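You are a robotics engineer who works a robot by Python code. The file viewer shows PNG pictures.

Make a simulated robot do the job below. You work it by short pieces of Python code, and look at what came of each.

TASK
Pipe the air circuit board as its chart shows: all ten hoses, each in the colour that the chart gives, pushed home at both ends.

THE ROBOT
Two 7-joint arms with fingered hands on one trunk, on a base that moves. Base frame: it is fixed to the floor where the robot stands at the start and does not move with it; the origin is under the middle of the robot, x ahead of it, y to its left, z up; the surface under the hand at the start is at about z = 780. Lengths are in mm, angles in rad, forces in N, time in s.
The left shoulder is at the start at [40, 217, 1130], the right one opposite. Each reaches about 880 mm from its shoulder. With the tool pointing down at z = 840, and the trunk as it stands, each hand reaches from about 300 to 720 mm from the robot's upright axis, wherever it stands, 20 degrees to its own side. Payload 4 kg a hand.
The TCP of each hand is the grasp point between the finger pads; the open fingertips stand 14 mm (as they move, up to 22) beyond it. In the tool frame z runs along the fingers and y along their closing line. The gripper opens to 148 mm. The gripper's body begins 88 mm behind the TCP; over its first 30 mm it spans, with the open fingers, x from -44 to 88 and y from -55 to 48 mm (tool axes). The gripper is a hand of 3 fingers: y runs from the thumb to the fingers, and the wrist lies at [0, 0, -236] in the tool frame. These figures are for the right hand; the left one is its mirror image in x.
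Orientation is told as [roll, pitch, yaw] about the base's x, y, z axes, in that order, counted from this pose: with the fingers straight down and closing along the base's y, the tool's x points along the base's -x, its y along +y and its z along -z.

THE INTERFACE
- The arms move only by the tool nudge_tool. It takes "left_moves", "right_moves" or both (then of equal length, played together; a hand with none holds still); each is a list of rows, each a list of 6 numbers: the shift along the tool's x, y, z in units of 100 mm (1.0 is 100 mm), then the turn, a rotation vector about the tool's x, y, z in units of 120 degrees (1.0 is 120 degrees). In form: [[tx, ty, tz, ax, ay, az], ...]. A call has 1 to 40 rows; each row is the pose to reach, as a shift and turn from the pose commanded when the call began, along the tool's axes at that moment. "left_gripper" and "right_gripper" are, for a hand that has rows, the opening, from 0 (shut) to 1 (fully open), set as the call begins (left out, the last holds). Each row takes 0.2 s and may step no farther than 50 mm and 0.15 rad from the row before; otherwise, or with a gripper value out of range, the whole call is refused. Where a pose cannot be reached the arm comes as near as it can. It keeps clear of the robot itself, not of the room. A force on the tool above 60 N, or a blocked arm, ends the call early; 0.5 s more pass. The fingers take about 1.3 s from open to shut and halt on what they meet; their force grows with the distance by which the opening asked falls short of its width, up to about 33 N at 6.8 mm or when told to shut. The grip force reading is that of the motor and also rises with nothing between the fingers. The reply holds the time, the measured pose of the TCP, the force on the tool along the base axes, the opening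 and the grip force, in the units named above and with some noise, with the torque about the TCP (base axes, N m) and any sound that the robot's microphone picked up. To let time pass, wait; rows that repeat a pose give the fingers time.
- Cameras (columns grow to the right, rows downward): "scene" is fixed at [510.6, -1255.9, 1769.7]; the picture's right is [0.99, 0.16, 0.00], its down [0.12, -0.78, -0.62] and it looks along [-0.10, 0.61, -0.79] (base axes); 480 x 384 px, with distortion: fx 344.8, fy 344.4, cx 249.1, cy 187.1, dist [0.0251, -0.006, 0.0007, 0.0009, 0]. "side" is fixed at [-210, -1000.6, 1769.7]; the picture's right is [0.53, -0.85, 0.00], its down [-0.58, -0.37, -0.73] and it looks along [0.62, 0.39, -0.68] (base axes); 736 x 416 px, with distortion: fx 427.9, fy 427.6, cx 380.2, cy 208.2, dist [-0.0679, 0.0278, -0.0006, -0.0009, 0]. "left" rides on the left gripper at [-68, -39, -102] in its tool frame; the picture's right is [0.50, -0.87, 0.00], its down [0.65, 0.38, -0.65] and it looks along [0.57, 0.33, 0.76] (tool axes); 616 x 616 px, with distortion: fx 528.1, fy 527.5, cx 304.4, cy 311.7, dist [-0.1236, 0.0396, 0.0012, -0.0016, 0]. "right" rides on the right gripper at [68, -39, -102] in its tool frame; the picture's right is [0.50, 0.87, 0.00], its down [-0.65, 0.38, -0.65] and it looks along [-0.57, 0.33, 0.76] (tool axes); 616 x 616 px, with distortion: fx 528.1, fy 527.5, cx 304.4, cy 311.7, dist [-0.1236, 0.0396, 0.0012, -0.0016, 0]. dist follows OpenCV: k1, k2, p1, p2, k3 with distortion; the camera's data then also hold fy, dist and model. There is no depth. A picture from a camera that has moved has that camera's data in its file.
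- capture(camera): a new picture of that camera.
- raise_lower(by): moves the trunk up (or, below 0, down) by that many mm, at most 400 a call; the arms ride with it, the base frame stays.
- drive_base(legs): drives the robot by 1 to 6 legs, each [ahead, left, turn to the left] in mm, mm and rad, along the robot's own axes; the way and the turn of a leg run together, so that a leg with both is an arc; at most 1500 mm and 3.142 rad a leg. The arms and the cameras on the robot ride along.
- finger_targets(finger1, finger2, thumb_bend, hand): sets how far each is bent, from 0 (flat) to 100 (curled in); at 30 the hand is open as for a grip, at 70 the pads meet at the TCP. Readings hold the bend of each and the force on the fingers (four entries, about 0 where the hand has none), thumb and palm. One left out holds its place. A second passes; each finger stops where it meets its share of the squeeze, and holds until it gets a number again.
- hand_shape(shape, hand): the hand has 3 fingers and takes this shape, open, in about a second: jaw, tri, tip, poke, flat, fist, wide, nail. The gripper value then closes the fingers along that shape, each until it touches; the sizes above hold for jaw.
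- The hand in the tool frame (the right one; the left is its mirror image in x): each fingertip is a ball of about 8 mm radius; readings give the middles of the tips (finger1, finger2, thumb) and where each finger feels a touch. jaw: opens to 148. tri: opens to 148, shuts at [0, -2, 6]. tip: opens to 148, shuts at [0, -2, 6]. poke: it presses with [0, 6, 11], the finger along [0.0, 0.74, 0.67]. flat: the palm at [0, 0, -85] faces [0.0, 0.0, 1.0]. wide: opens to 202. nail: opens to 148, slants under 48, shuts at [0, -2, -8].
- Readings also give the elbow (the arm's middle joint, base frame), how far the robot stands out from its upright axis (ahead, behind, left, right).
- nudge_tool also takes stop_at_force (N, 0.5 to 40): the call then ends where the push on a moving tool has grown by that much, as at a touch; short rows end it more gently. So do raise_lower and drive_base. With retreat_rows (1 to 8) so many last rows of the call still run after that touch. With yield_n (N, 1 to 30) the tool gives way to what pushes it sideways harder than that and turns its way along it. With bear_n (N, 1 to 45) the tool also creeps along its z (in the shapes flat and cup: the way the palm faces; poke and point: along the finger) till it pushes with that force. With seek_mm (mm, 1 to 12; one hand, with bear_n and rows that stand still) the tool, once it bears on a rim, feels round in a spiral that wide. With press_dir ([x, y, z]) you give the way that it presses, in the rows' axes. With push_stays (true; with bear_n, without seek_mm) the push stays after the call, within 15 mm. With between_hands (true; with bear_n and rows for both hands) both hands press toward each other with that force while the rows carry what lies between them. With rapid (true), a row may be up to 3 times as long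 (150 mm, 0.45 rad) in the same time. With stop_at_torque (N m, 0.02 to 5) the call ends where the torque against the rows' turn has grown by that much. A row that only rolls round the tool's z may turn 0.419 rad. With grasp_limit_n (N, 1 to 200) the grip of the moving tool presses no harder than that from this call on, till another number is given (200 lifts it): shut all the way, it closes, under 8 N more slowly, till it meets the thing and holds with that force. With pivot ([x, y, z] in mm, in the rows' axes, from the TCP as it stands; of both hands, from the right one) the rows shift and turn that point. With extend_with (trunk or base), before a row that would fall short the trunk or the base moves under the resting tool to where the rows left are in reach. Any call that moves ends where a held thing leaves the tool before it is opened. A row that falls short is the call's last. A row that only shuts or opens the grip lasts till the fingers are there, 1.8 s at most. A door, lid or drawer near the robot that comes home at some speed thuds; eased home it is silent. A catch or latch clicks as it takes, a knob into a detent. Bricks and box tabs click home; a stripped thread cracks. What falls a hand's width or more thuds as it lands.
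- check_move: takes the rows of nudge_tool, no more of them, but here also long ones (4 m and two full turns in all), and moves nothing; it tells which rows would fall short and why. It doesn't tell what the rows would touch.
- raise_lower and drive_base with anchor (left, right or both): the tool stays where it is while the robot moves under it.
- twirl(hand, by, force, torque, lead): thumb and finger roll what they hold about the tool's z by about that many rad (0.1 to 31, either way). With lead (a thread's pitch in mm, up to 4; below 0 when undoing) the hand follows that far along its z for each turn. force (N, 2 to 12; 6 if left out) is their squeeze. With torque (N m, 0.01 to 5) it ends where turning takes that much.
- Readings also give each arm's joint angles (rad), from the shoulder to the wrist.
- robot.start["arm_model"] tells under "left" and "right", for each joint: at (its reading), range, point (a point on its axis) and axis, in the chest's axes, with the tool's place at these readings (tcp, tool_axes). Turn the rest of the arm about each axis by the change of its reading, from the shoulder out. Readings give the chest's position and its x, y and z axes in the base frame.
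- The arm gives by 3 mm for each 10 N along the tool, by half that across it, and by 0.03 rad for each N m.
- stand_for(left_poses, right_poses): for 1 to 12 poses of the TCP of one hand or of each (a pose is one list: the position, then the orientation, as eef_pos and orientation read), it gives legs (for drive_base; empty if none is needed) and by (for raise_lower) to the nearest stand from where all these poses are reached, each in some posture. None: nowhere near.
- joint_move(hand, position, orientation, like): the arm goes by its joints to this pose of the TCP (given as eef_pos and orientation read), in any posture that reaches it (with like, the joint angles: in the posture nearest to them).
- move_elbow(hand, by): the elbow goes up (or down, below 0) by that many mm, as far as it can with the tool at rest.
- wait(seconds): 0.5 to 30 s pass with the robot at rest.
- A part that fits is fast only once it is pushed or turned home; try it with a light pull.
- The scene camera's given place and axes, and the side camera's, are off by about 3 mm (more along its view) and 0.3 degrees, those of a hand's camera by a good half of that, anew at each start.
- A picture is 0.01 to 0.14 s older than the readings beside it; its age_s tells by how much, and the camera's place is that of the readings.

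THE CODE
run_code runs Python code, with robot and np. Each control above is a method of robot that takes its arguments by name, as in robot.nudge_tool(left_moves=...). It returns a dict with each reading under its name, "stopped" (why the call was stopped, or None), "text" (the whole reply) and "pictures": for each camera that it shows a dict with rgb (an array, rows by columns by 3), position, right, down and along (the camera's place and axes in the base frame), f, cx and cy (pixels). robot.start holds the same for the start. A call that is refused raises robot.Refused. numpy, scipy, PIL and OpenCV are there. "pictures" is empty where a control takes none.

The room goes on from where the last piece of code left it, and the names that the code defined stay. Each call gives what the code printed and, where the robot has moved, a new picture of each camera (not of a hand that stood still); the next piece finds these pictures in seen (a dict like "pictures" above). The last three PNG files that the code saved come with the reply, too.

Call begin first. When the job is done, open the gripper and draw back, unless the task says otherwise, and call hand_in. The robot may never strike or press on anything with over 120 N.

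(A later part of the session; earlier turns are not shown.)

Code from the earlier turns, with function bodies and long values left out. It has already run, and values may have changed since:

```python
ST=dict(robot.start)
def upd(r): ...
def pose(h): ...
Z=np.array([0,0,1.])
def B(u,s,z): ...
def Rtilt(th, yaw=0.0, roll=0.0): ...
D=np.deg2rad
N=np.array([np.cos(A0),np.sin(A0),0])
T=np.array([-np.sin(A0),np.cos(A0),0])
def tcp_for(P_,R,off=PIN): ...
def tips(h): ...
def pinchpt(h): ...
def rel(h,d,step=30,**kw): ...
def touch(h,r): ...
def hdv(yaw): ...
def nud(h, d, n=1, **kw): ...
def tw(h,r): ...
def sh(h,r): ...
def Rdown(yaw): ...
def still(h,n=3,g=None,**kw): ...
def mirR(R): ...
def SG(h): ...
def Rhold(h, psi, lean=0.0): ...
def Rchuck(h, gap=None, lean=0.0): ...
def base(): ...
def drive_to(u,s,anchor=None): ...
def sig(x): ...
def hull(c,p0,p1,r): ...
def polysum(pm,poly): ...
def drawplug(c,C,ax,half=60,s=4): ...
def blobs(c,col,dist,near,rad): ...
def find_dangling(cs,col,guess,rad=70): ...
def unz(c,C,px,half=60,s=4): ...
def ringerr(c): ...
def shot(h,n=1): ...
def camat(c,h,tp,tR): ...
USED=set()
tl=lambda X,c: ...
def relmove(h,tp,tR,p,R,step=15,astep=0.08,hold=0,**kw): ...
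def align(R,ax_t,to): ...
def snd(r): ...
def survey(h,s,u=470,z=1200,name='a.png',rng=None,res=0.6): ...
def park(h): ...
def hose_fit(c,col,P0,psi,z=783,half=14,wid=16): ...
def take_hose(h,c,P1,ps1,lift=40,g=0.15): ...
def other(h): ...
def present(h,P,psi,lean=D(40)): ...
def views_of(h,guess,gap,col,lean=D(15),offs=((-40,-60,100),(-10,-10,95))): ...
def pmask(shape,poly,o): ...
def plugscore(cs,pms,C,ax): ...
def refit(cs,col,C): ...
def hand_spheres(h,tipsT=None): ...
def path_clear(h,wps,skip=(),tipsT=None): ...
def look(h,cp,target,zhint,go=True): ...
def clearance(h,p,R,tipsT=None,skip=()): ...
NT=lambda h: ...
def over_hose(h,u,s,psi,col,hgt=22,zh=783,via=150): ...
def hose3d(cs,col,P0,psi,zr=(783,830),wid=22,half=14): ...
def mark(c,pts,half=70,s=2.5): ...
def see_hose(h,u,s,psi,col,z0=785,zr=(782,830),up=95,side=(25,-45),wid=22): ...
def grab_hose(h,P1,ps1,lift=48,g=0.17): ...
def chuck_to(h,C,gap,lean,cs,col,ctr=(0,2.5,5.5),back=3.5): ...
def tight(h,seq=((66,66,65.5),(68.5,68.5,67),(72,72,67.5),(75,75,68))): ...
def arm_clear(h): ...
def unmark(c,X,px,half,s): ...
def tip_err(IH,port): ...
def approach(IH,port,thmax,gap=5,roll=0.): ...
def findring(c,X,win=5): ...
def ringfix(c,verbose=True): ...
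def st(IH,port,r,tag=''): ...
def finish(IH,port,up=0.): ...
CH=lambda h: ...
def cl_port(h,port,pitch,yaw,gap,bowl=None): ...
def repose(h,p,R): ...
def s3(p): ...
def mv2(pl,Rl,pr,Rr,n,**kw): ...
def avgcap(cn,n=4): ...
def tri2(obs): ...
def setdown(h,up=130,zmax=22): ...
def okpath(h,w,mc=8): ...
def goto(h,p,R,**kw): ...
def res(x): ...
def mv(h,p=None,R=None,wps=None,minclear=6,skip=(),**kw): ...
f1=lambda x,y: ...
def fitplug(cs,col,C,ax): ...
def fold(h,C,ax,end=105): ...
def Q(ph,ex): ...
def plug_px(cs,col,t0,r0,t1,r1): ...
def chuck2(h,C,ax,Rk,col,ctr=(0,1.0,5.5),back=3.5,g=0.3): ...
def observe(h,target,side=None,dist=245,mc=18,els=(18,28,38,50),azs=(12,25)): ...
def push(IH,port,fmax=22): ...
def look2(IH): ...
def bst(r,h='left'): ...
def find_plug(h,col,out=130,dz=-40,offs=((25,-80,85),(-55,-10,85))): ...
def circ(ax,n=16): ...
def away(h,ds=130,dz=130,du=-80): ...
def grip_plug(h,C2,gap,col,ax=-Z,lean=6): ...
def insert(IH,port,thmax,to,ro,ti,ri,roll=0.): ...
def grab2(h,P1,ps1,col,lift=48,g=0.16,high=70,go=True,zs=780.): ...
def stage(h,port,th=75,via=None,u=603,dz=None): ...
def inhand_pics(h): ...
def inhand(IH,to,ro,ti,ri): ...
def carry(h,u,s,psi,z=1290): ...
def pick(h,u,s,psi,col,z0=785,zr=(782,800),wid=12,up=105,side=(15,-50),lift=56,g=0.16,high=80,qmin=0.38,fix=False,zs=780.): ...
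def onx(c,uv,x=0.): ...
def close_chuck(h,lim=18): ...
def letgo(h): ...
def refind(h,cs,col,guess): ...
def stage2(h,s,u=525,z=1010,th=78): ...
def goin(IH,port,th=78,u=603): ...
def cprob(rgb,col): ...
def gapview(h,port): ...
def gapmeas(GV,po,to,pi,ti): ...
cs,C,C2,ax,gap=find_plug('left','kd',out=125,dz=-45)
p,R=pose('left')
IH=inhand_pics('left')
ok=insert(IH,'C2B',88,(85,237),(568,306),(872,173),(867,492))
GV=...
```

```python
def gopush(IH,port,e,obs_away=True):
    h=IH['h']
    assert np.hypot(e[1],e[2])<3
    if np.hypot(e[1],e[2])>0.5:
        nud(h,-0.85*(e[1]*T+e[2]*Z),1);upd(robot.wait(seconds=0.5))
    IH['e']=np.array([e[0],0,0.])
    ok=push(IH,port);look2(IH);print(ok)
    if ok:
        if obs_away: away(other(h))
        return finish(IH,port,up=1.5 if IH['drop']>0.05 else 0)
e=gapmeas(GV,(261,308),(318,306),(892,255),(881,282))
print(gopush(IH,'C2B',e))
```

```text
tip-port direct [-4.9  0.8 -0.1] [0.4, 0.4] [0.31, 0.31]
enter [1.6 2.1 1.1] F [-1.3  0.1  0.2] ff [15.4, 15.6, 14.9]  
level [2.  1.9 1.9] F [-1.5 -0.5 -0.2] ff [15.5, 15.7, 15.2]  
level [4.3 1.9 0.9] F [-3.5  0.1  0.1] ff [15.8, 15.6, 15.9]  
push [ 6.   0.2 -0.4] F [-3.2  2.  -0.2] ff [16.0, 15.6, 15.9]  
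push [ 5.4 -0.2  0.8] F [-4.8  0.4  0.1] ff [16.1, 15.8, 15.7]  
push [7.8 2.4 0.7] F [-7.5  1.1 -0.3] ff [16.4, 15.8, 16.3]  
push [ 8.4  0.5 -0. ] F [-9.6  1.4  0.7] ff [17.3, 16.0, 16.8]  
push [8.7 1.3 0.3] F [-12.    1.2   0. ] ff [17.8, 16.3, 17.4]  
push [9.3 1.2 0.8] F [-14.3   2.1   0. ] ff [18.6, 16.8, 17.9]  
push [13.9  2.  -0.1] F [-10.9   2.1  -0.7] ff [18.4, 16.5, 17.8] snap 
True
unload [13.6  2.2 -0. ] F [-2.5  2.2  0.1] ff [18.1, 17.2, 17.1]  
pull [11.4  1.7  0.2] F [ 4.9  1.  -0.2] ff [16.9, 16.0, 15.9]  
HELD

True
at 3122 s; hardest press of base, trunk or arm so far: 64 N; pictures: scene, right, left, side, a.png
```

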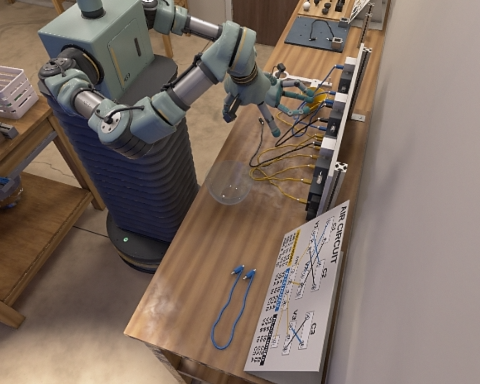

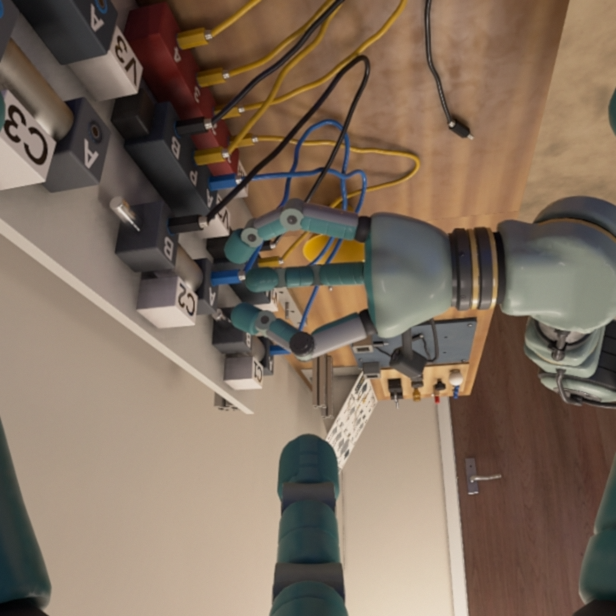

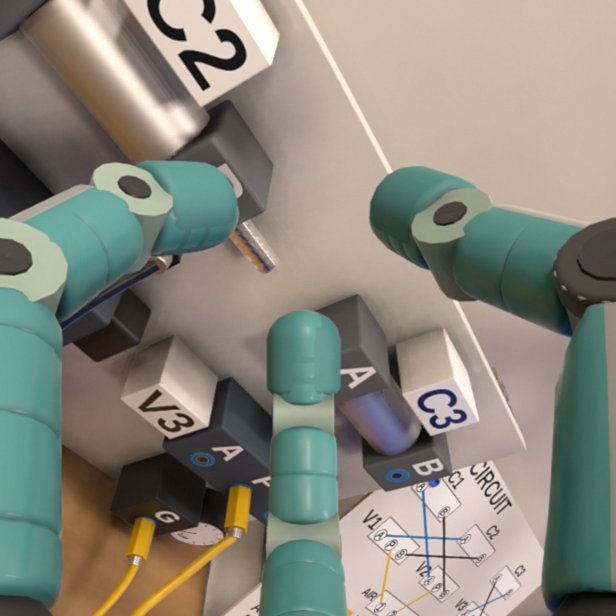

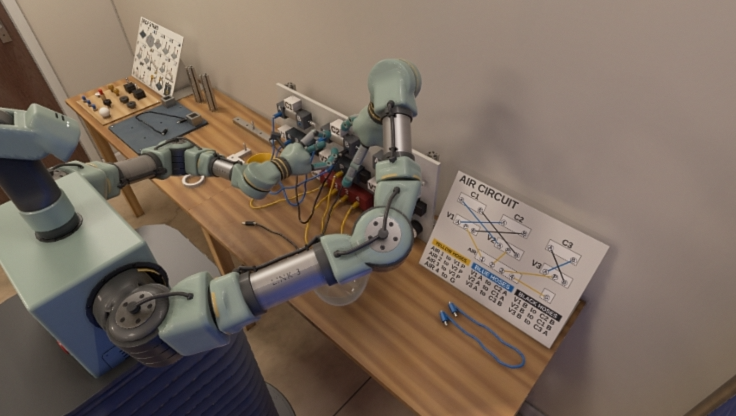

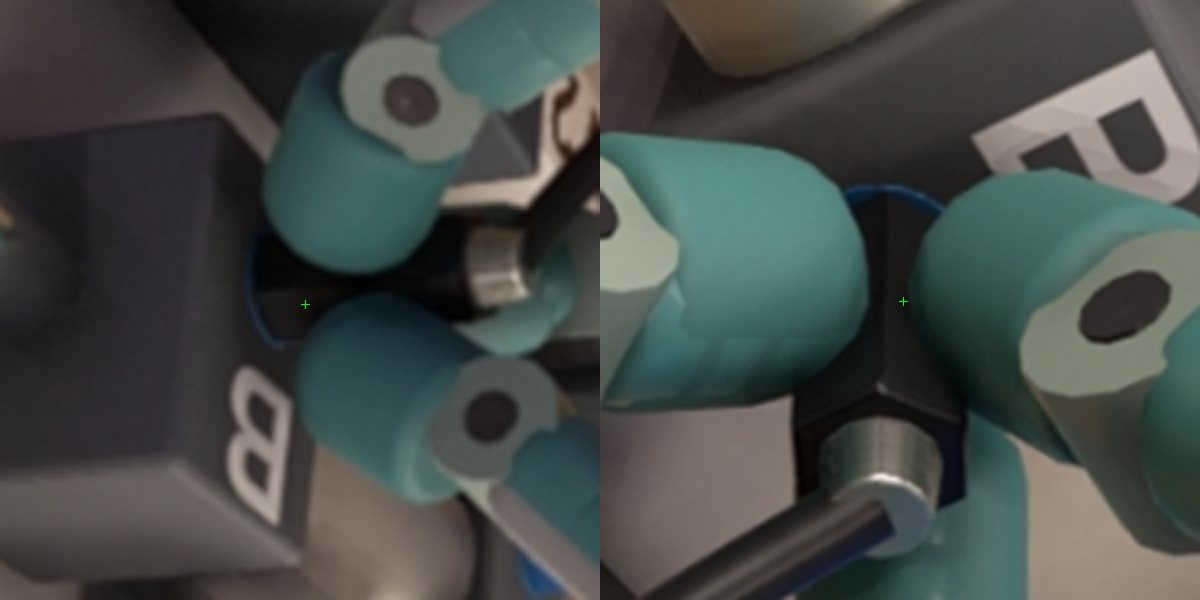

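```python
p,R=pose('left');mv('left',p-80*N+10*Z,R)
mv('left',B(480,-170,1100),Rtilt(D(45)))
c=survey('left',-130,u=470,z=1230,rng=(-450,200),res=0.6)
```

```text
at 3130 s; hardest press of base, trunk or arm so far: 64 N; pictures: scene, left, side, a.png
```

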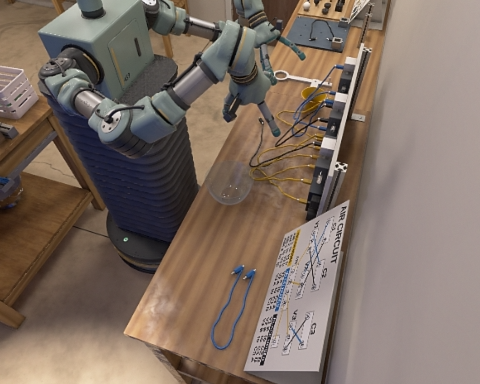

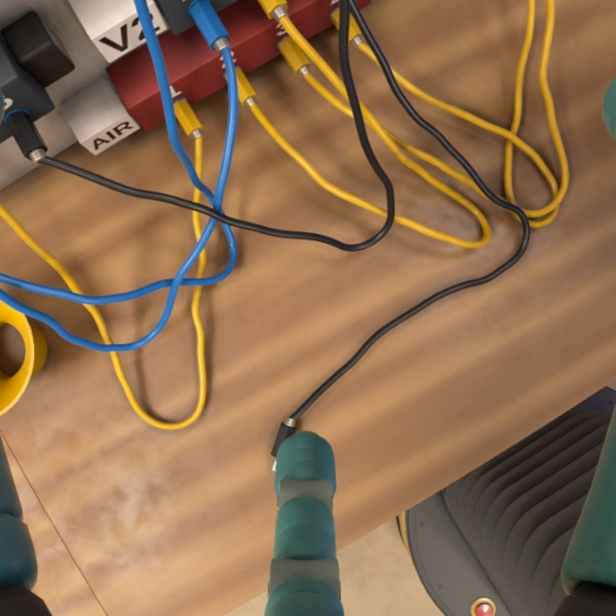

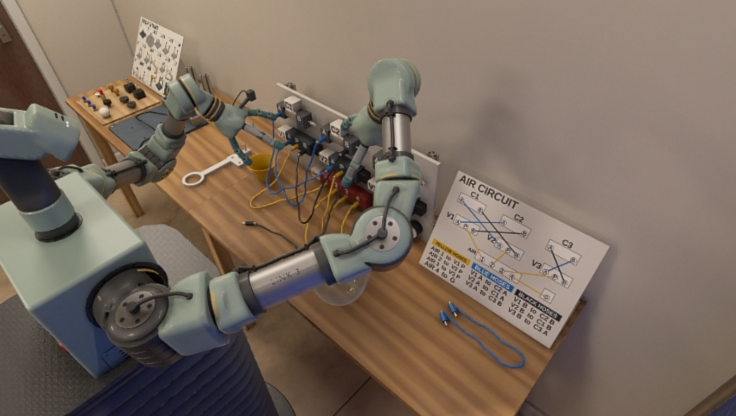

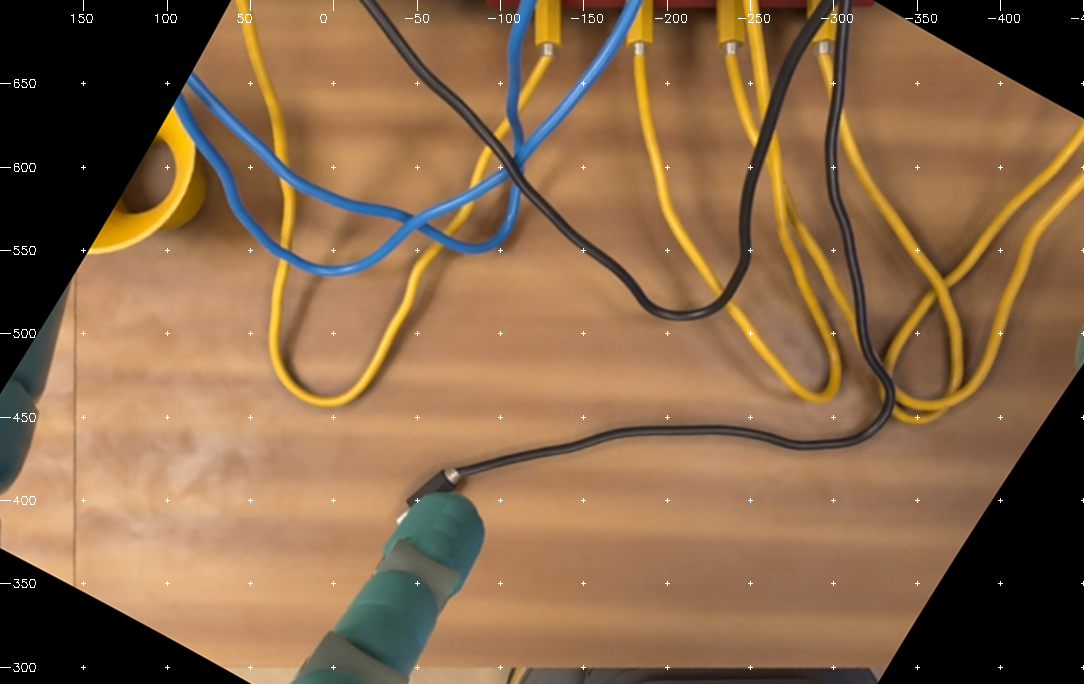

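```python
goto('left',B(430,100,1120),Rchuck('left',D(-100),D(15)))
goto('right',B(430,-420,1120),Rhold('right',D(85),D(15)))
drive_to(-62,-220)
ok=pick('right',442,-206,91,'k',z0=785,zr=(782,800),wid=8,up=115,lift=56,qmin=0.33,side=(35,-30));print(ok)
```

```text
base (array([ -63.158, -226.301]), np.float64(0.007545802772877197)) None
hose [ 442.6 -206.   787.7] psi 91 pitch -1 q 0.47
fine [ 0.  0. -0.] 0.56 
shut w 5.0 [72.0, 73.0, 62.0] z 780.3
lifted w 4.4 [72.0, 73.0, 62.0] None [] HELD
True
at 3162 s; hardest press of base, trunk or arm so far: 64 N; pictures: scene, right, left, side, a.png, b.png
```

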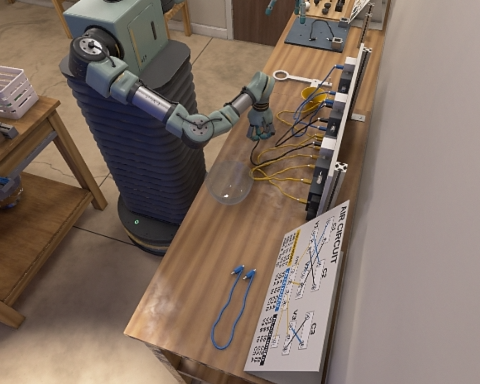

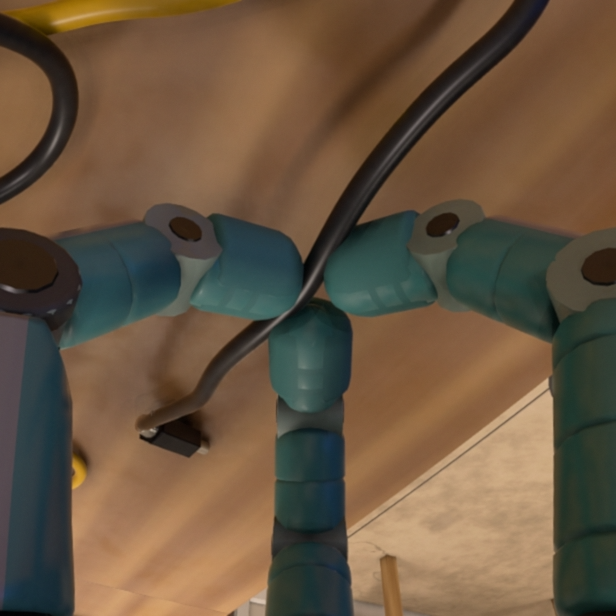

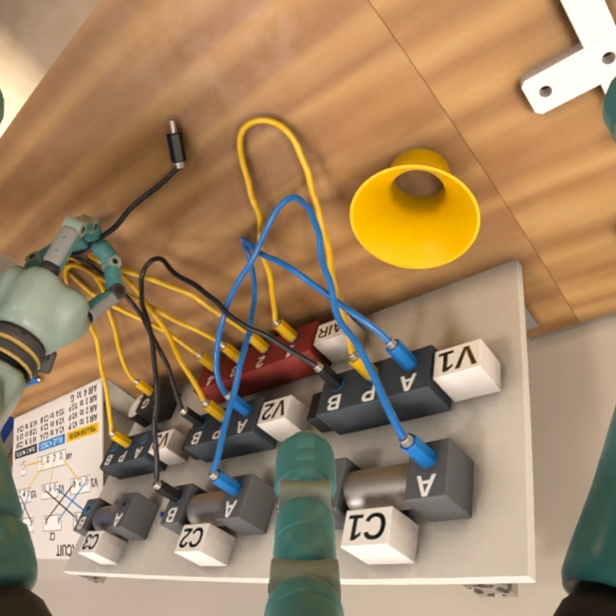

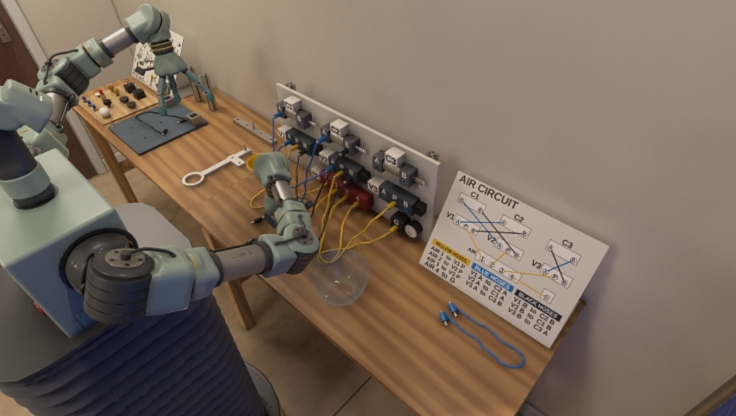

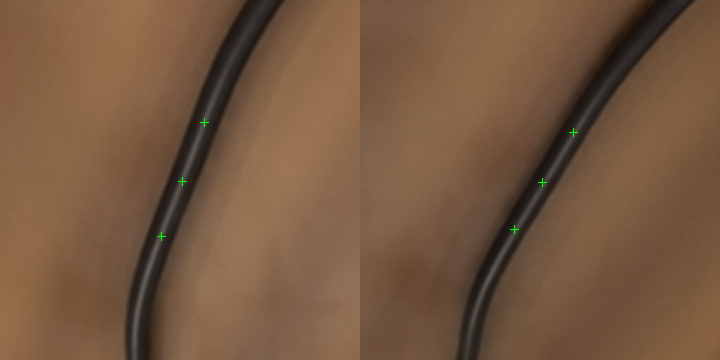

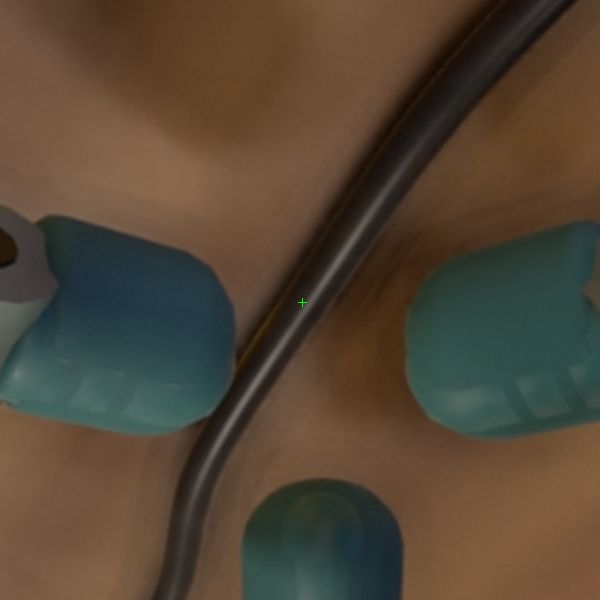

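```python
p,R=pose('right');mv('right',p+70*Z-15*N,R,step=12)
present('right',B(440,-190,1000),D(85))
drive_to(-62,-125,anchor='right')
upd(robot.wait(seconds=0.5))
cs,C,C2,ax,gap=find_plug('left','kd',out=130,dz=-35)
```

```text
base (array([ -62.796, -121.086]), np.float64(0.013545802772877202)) None
plug [466.8 -68.9 995.4] q 0.77
free fit [466.8 -68.9 995.3] [ 0.012  0.004 -1.   ] 0.77 gap -103 out 125
at 3178 s; hardest press of base, trunk or arm so far: 64 N; pictures: scene, right, left, side, a.png
```

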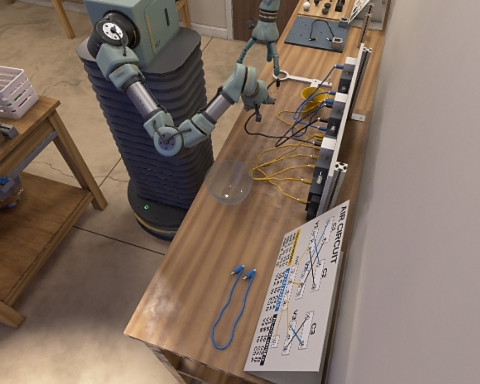

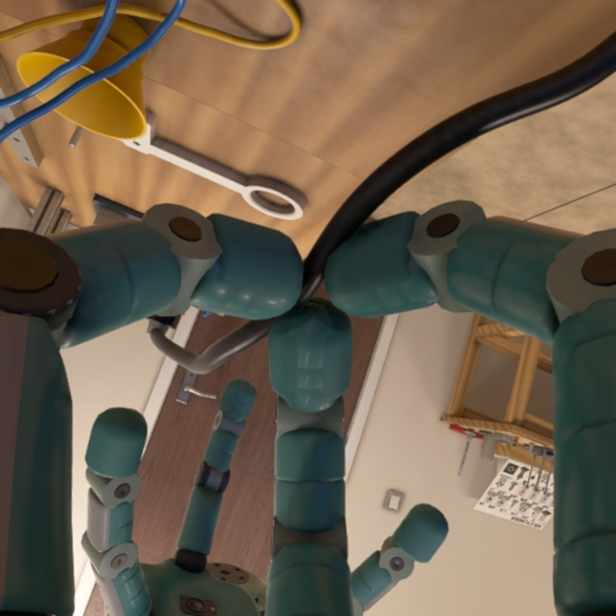

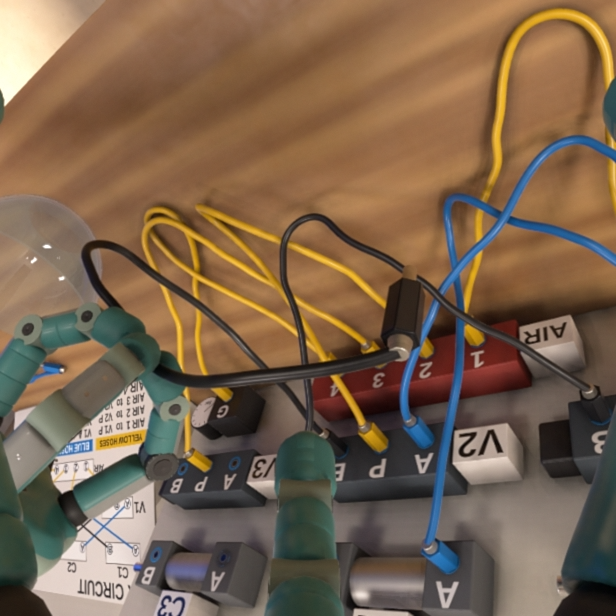

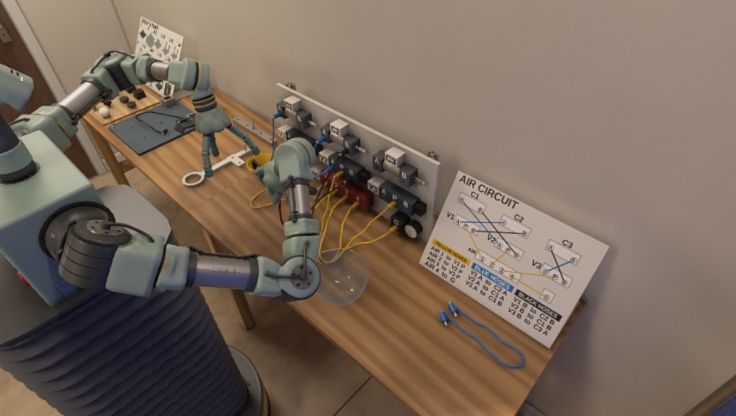

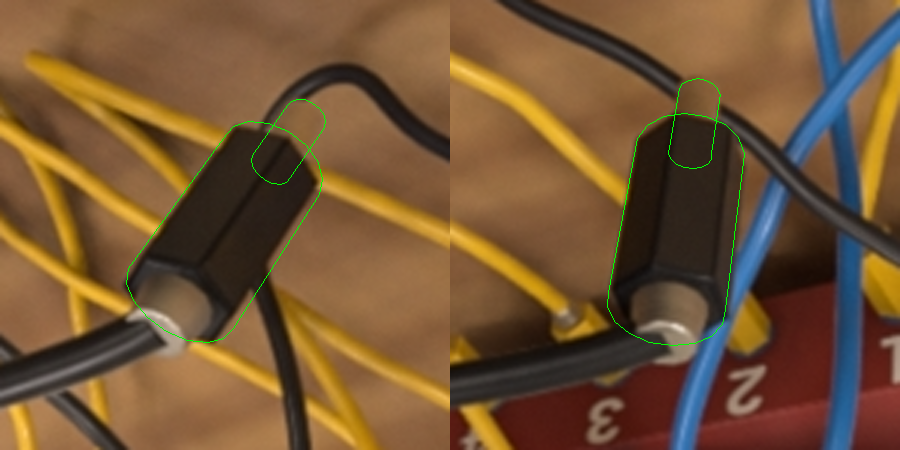

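```python
p,R=pose('left');mv('left',p+30*Z+10*T,R)
ok=grip_plug('left',C2,gap,'kd',lean=7);print(ok)
assert ok
mv('right',B(420,-400,1140),Rhold('right',D(85),D(20)))
p,R=pose('left');mv('left',B(480,-50,1040),R,step=15)
stage('left','C1B',th=75)
observe('right',pose('left')[0]+10*N,els=(28,36,45))
IH=inhand_pics('left')
```

```text
near shift [-0.2  0.4] 0.82
4 [3.5, 3.9, 0.1, 0.1, 3.0, 0.0] 12.0
[15.0, 15.6, 0.1, 0.0, 14.0, 0.1] [[-10.6, 7.3, 4.6], [11.6, 6.0, 5.7], [0.2, -8.7, 4.4]] 12.2
held 12.4 [14.1, 16.5, 0.1, 0.0, 14.5, 0.0]
True
wrist [ 374.  -26. 1101.] elbow [ 281.  238. 1071.] {'table': 236, 'funnel': 250, 'bowl': 383, 'post1': 561, 'post2': 666, 'sock1': 469, 'sock2': 654} [1.108, 0.471, -1.321, 1.909, 0.422, -1.677, -1.276]
observer el 28 az 12 [ 590. -128. 1087.]
wrist [ 572. -211. 1307.] elbow [ 347. -356. 1215.] {'table': 380, 'funnel': 469, 'bowl': 291, 'post1': 896, 'post2': 1027, 'sock1': 876, 'sock2': 1092} [1.531, 0.133, -1.021, 0.902, 2.087, -2.049, -0.979]
at 3214 s; hardest press of base, trunk or arm so far: 64 N; pictures: scene, right, left, side, c.png, b.png, a.png
```

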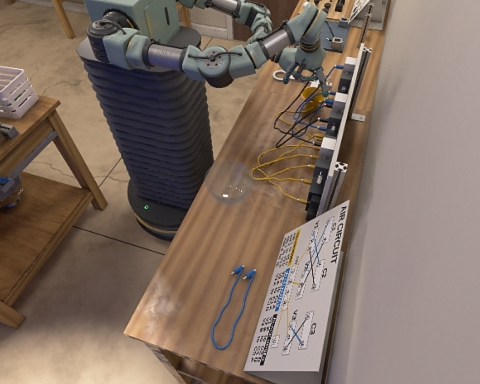

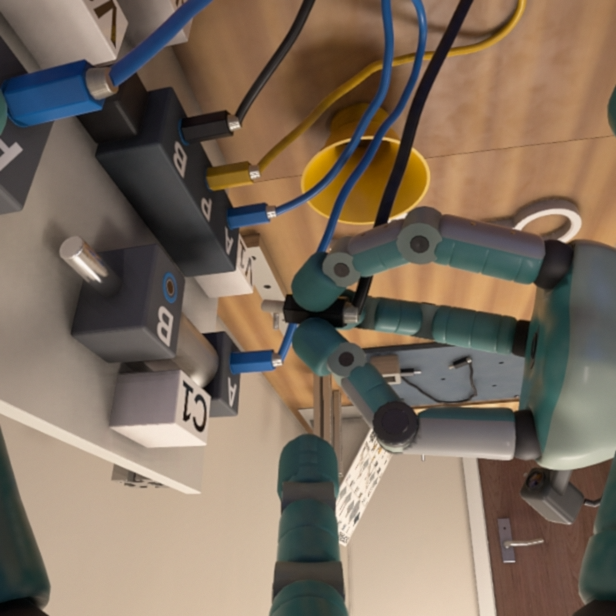

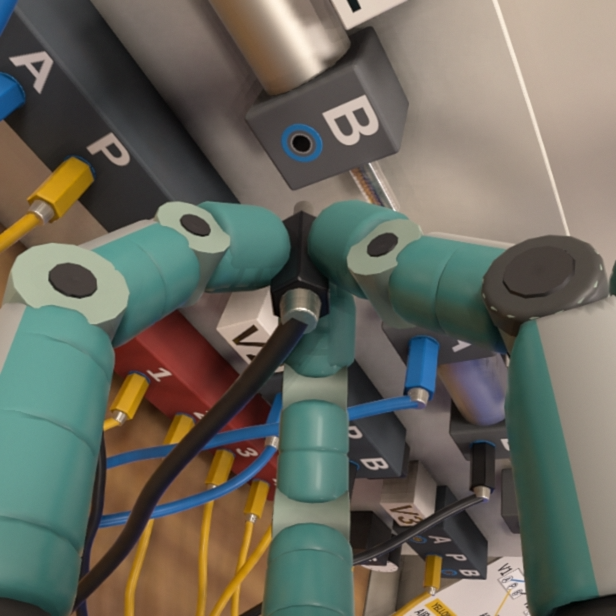

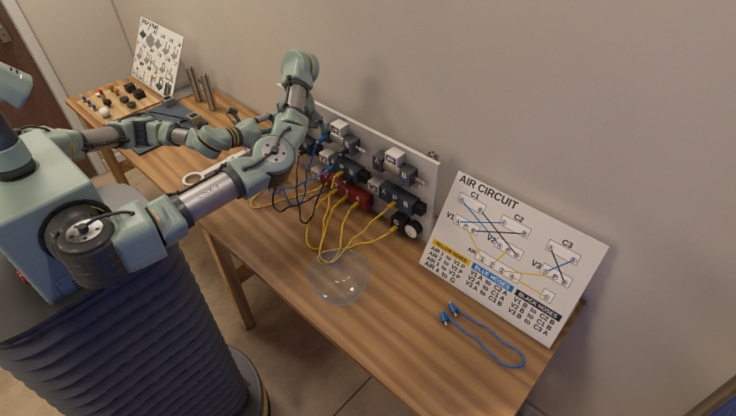

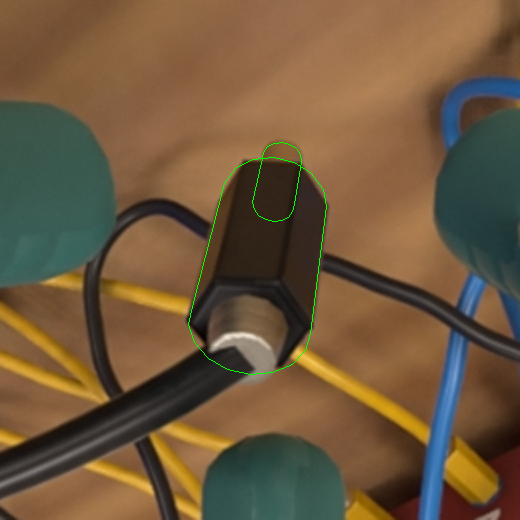

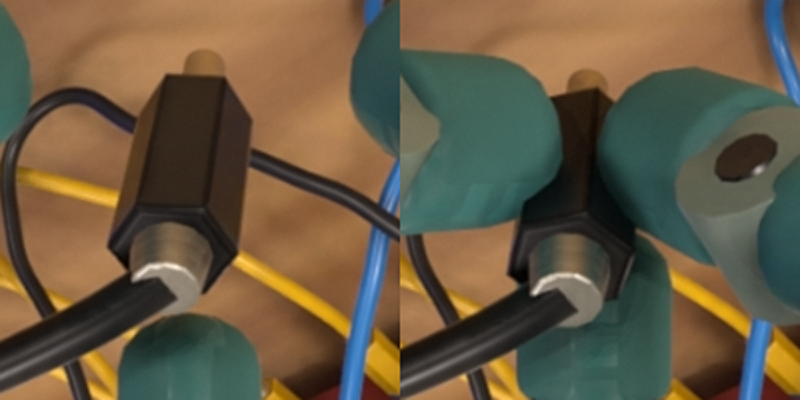

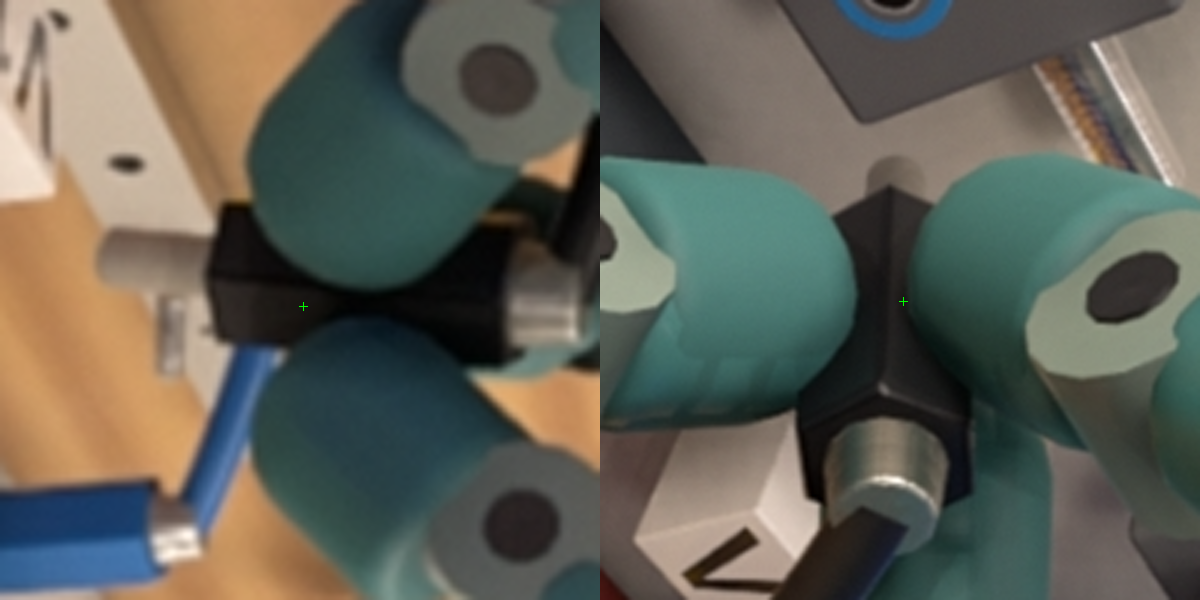

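```python
inhand(IH,(101,258),(585,303),(895,179),(883,516))
approach(IH,'C1B',D(88))
GV=gapview('left','C1B')
```

```text
right ['C1B'] shift [1.4 0.1 1. ] rms 0.2
  left ['C1B'] shift [-0.  -0.  -0.1] rms 0.01
tip [ 0.1  0.7 34.6] rear [  1.1   2.3 -12.7] len 47.4 err 0.24 0.08 ax [-0.023 -0.034  0.999]
plug pitch down 0.0 clear ('board', 24.4) ('board', 7.4)
  left ['C1B'] shift [-0.3 -0.6 -0.1] rms 0.06
tip-port [-4.5 -2.2  0.3]
no rings
tip-port [-5.2 -0.4  0.5]
wrist [ 409.  -16. 1026.] elbow [ 277.  230. 1055.] {'table': 201, 'funnel': 182, 'bowl': 355, 'post1': 568, 'post2': 673, 'sock1': 470, 'sock2': 658} [1.07, 0.449, -1.435, 1.67, -0.051, -1.374, -1.147]
at 3219 s; hardest press of base, trunk or arm so far: 64 N; pictures: scene, left, side, a.png
```

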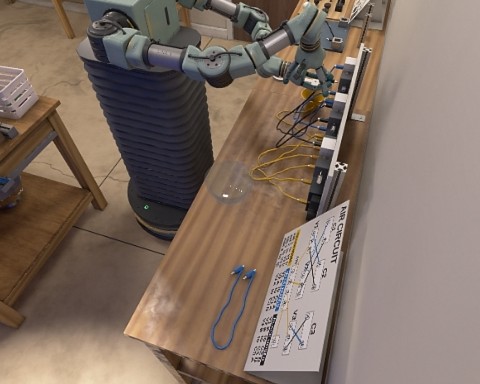

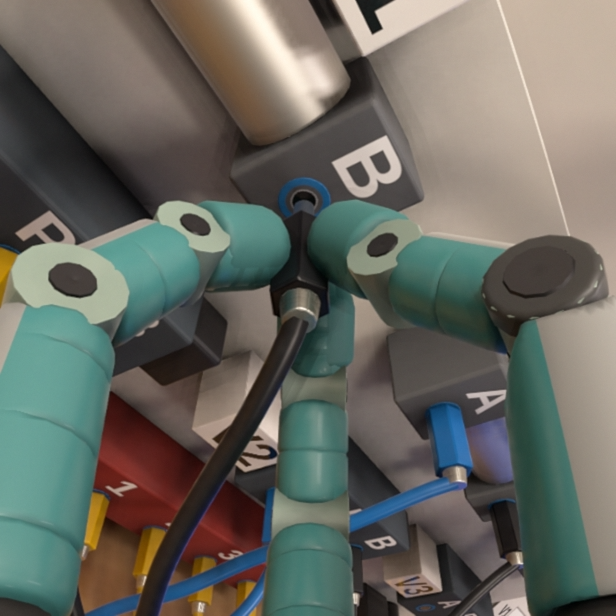

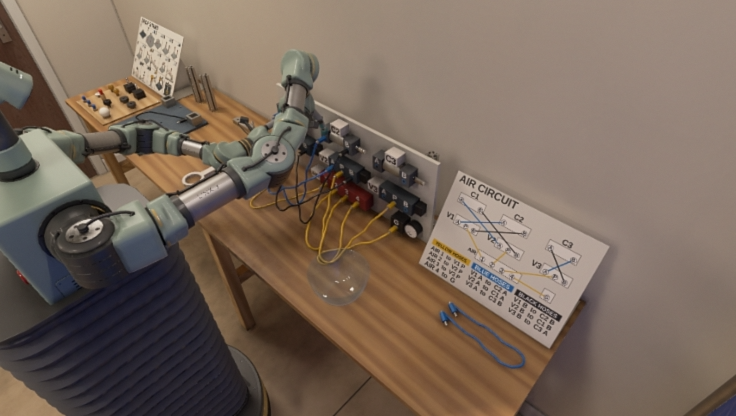

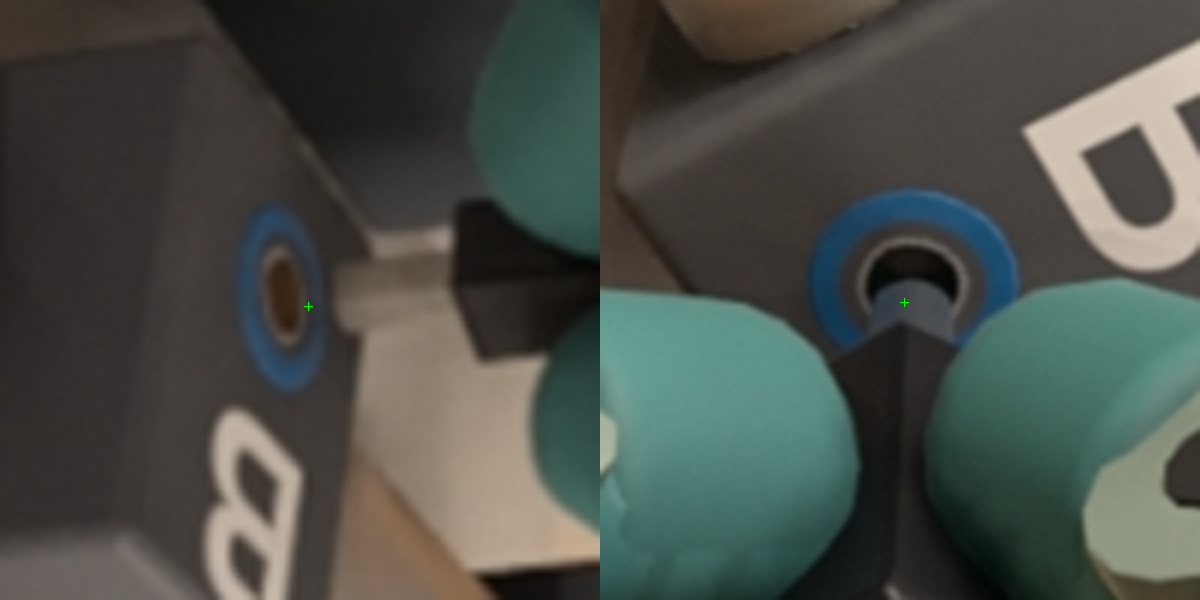

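```python
e=gapmeas(GV,(283,297),(337,298),(913,285),(911,311))
print(gopush(IH,'C1B',e))
```

```text
tip-port direct [-4.7  0.6  0.3] [0.66, 0.66] [0.65, 0.65]
enter [ 1.6 -0.4 -1.2] F [-0.7 -0.6 -0.7] ff [16.4, 16.4, 15.6]  
push [2.9 1.  0.2] F [-2.2 -1.2  0.3] ff [16.5, 16.6, 15.5]  
push [ 4.2 -0.2 -0.8] F [-5.3  0.7  0. ] ff [16.8, 16.2, 16.0]  
push [ 6.4 -0.3  0.2] F [-4.4  0.8 -1.4] ff [16.4, 15.9, 15.4]  
push [ 7.5  0.1 -0.6] F [-7.5  1.1  0.4] ff [16.6, 15.9, 15.7]  
push [8.1 0.8 0.1] F [-9.1  0.1  1.2] ff [16.9, 16.0, 15.8]  
push [8.3 0.7 0.1] F [-9.1  1.3  0.4] ff [17.2, 16.2, 16.2]  
push [10.  -0.6 -0.1] F [-11.2   1.    0.1] ff [18.0, 16.8, 16.8]  
push [13.5  0.2 -0.7] F [-9.6  1.   0.4] ff [17.7, 16.4, 17.3] snap 
True
unload [13.1  0.2 -0.6] F [-3.1  1.9  0.1] ff [17.4, 16.2, 16.4]  
pull [12.6  0.8 -0.6] F [ 7.6  0.4 -0.1] ff [15.0, 15.0, 14.0]  
HELD

True
at 3236 s; hardest press of base, trunk or arm so far: 64 N; pictures: scene, right, left, side, a.png
```

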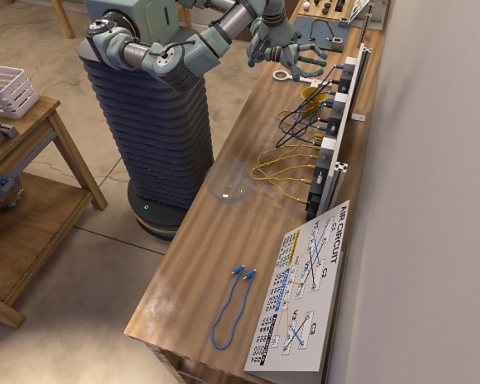

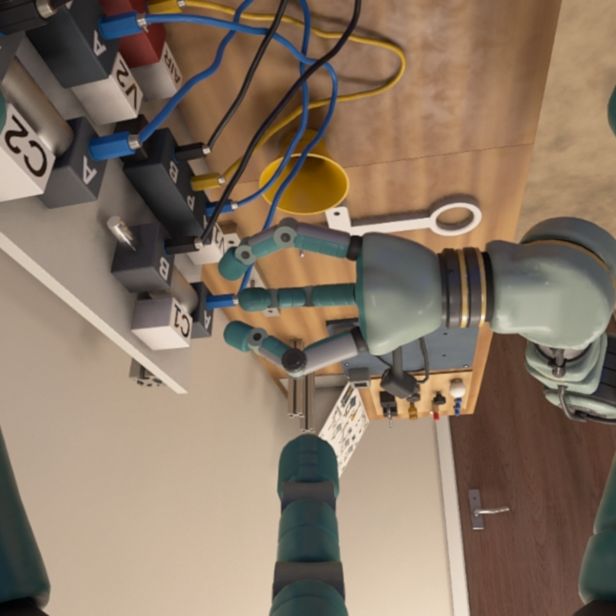

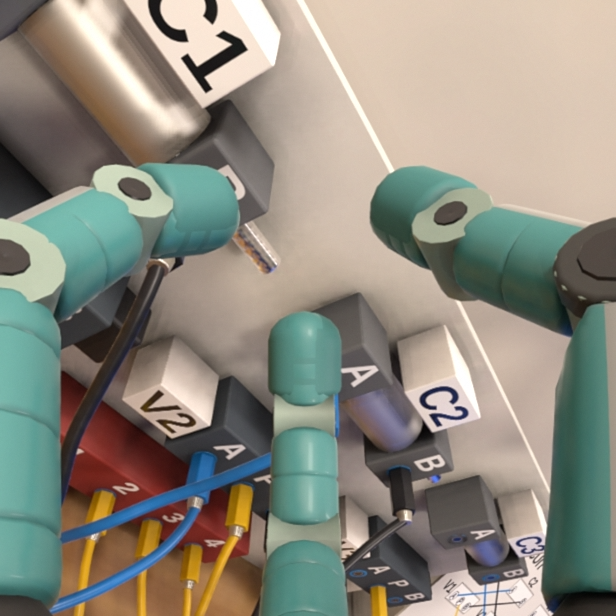

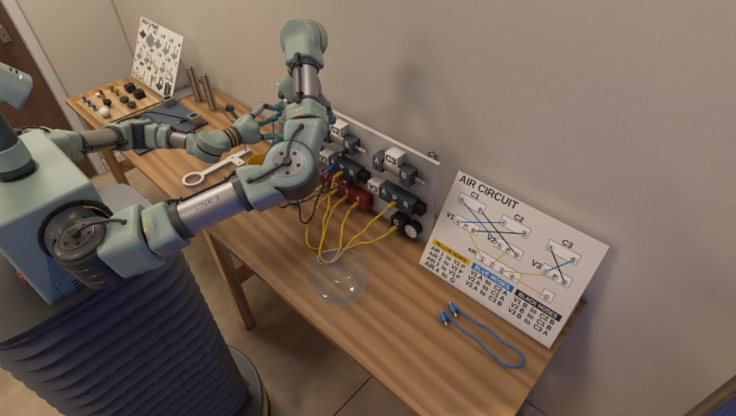

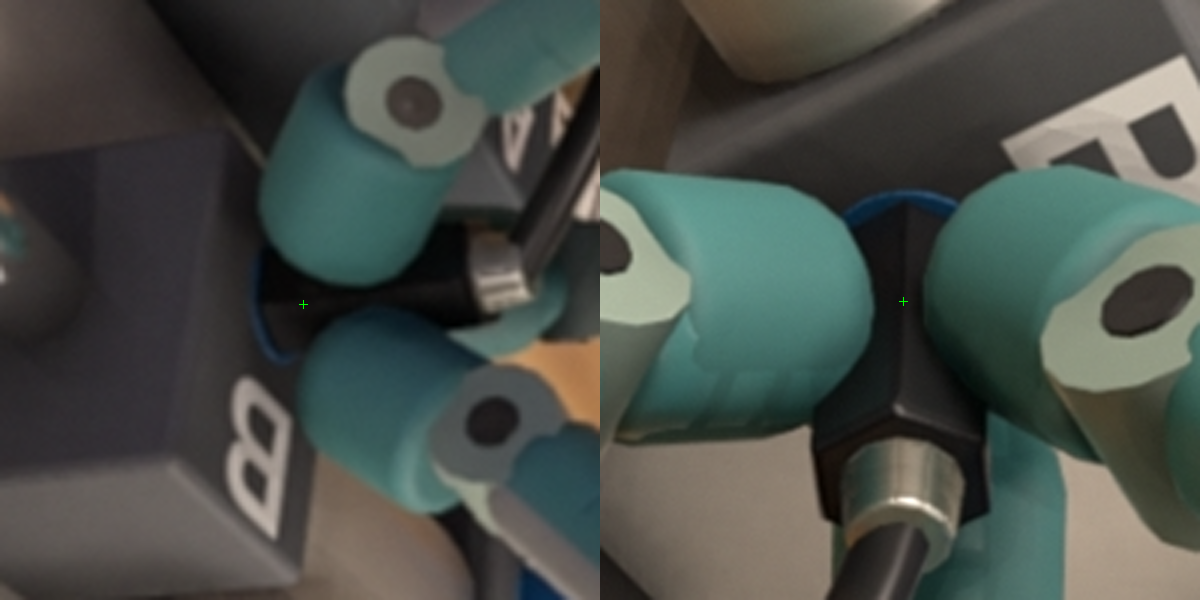

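```python
p,R=pose('left');mv('left',p-80*N+10*Z,R)
goto('left',B(400,130,1140),Rhold('left',D(-60),D(15)))
goto('right',B(400,-380,1140),Rhold('right',D(60),D(15)))
drive_to(-62,700)
goto('left',B(450,800,975),Rhold('left',D(-84)))
P1,ps1,pit,q=see_hose('left',449,762,D(-82),'kr',z0=796,zr=(793,808),wid=8,up=115,side=(15,-50))
```

```text
base (array([-57.751, 704.271]), np.float64(0.013545802772877202)) None
hose [446.8 761.7 811. ] psi -78 pitch -8 q 0.48
at 3255 s; hardest press of base, trunk or arm so far: 64 N; pictures: scene, right, left, side, a.png
```

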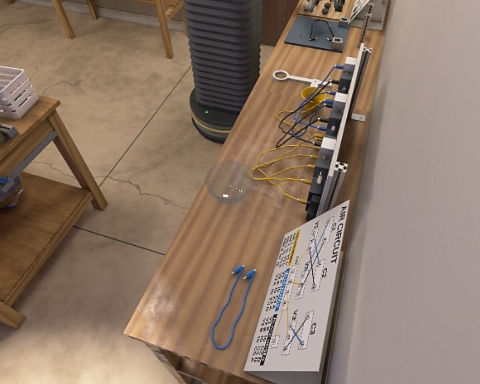

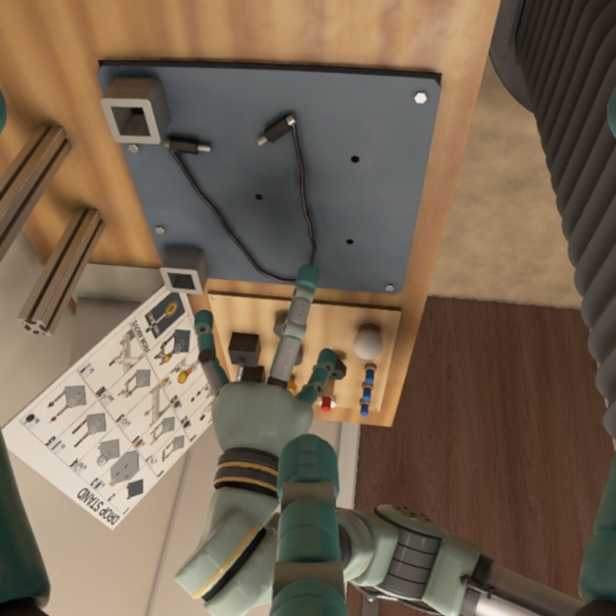

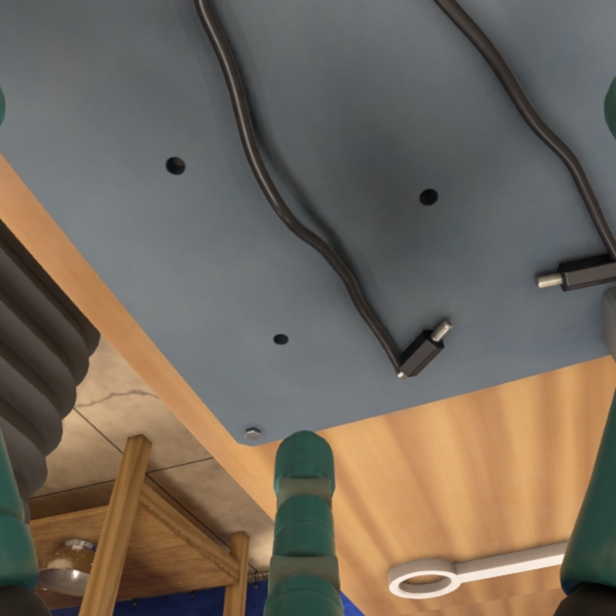

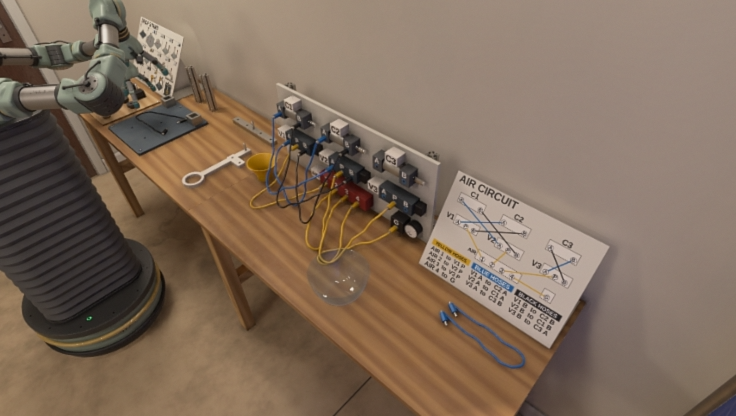

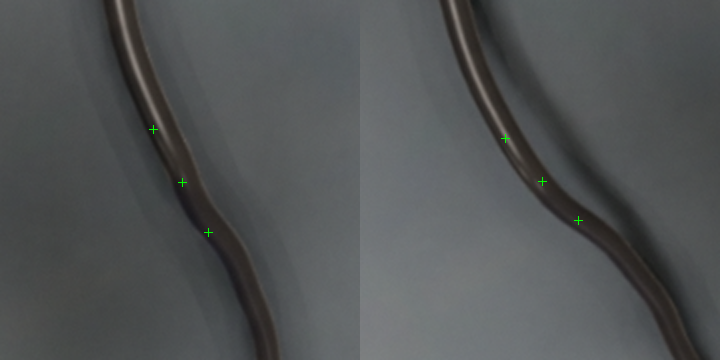

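```python
ok=grab2('left',P1,D(-82),'kr',lift=56,g=0.18,high=70,zs=792.);print(ok,ST['left_finger forces'])
```

```text
fine [-0.8 -0.1 -0. ] 0.53 air
shut w 3.6 [74.0, 72.0, 62.0] z 805.7
lifted w 3.7 [74.0, 72.0, 62.0] None [] HELD
True [0.0, 0.0, 0.0, 0.1, 0.0, 0.0]
at 3267 s; hardest press of base, trunk or arm so far: 64 N; pictures: scene, left, side, b.png
```

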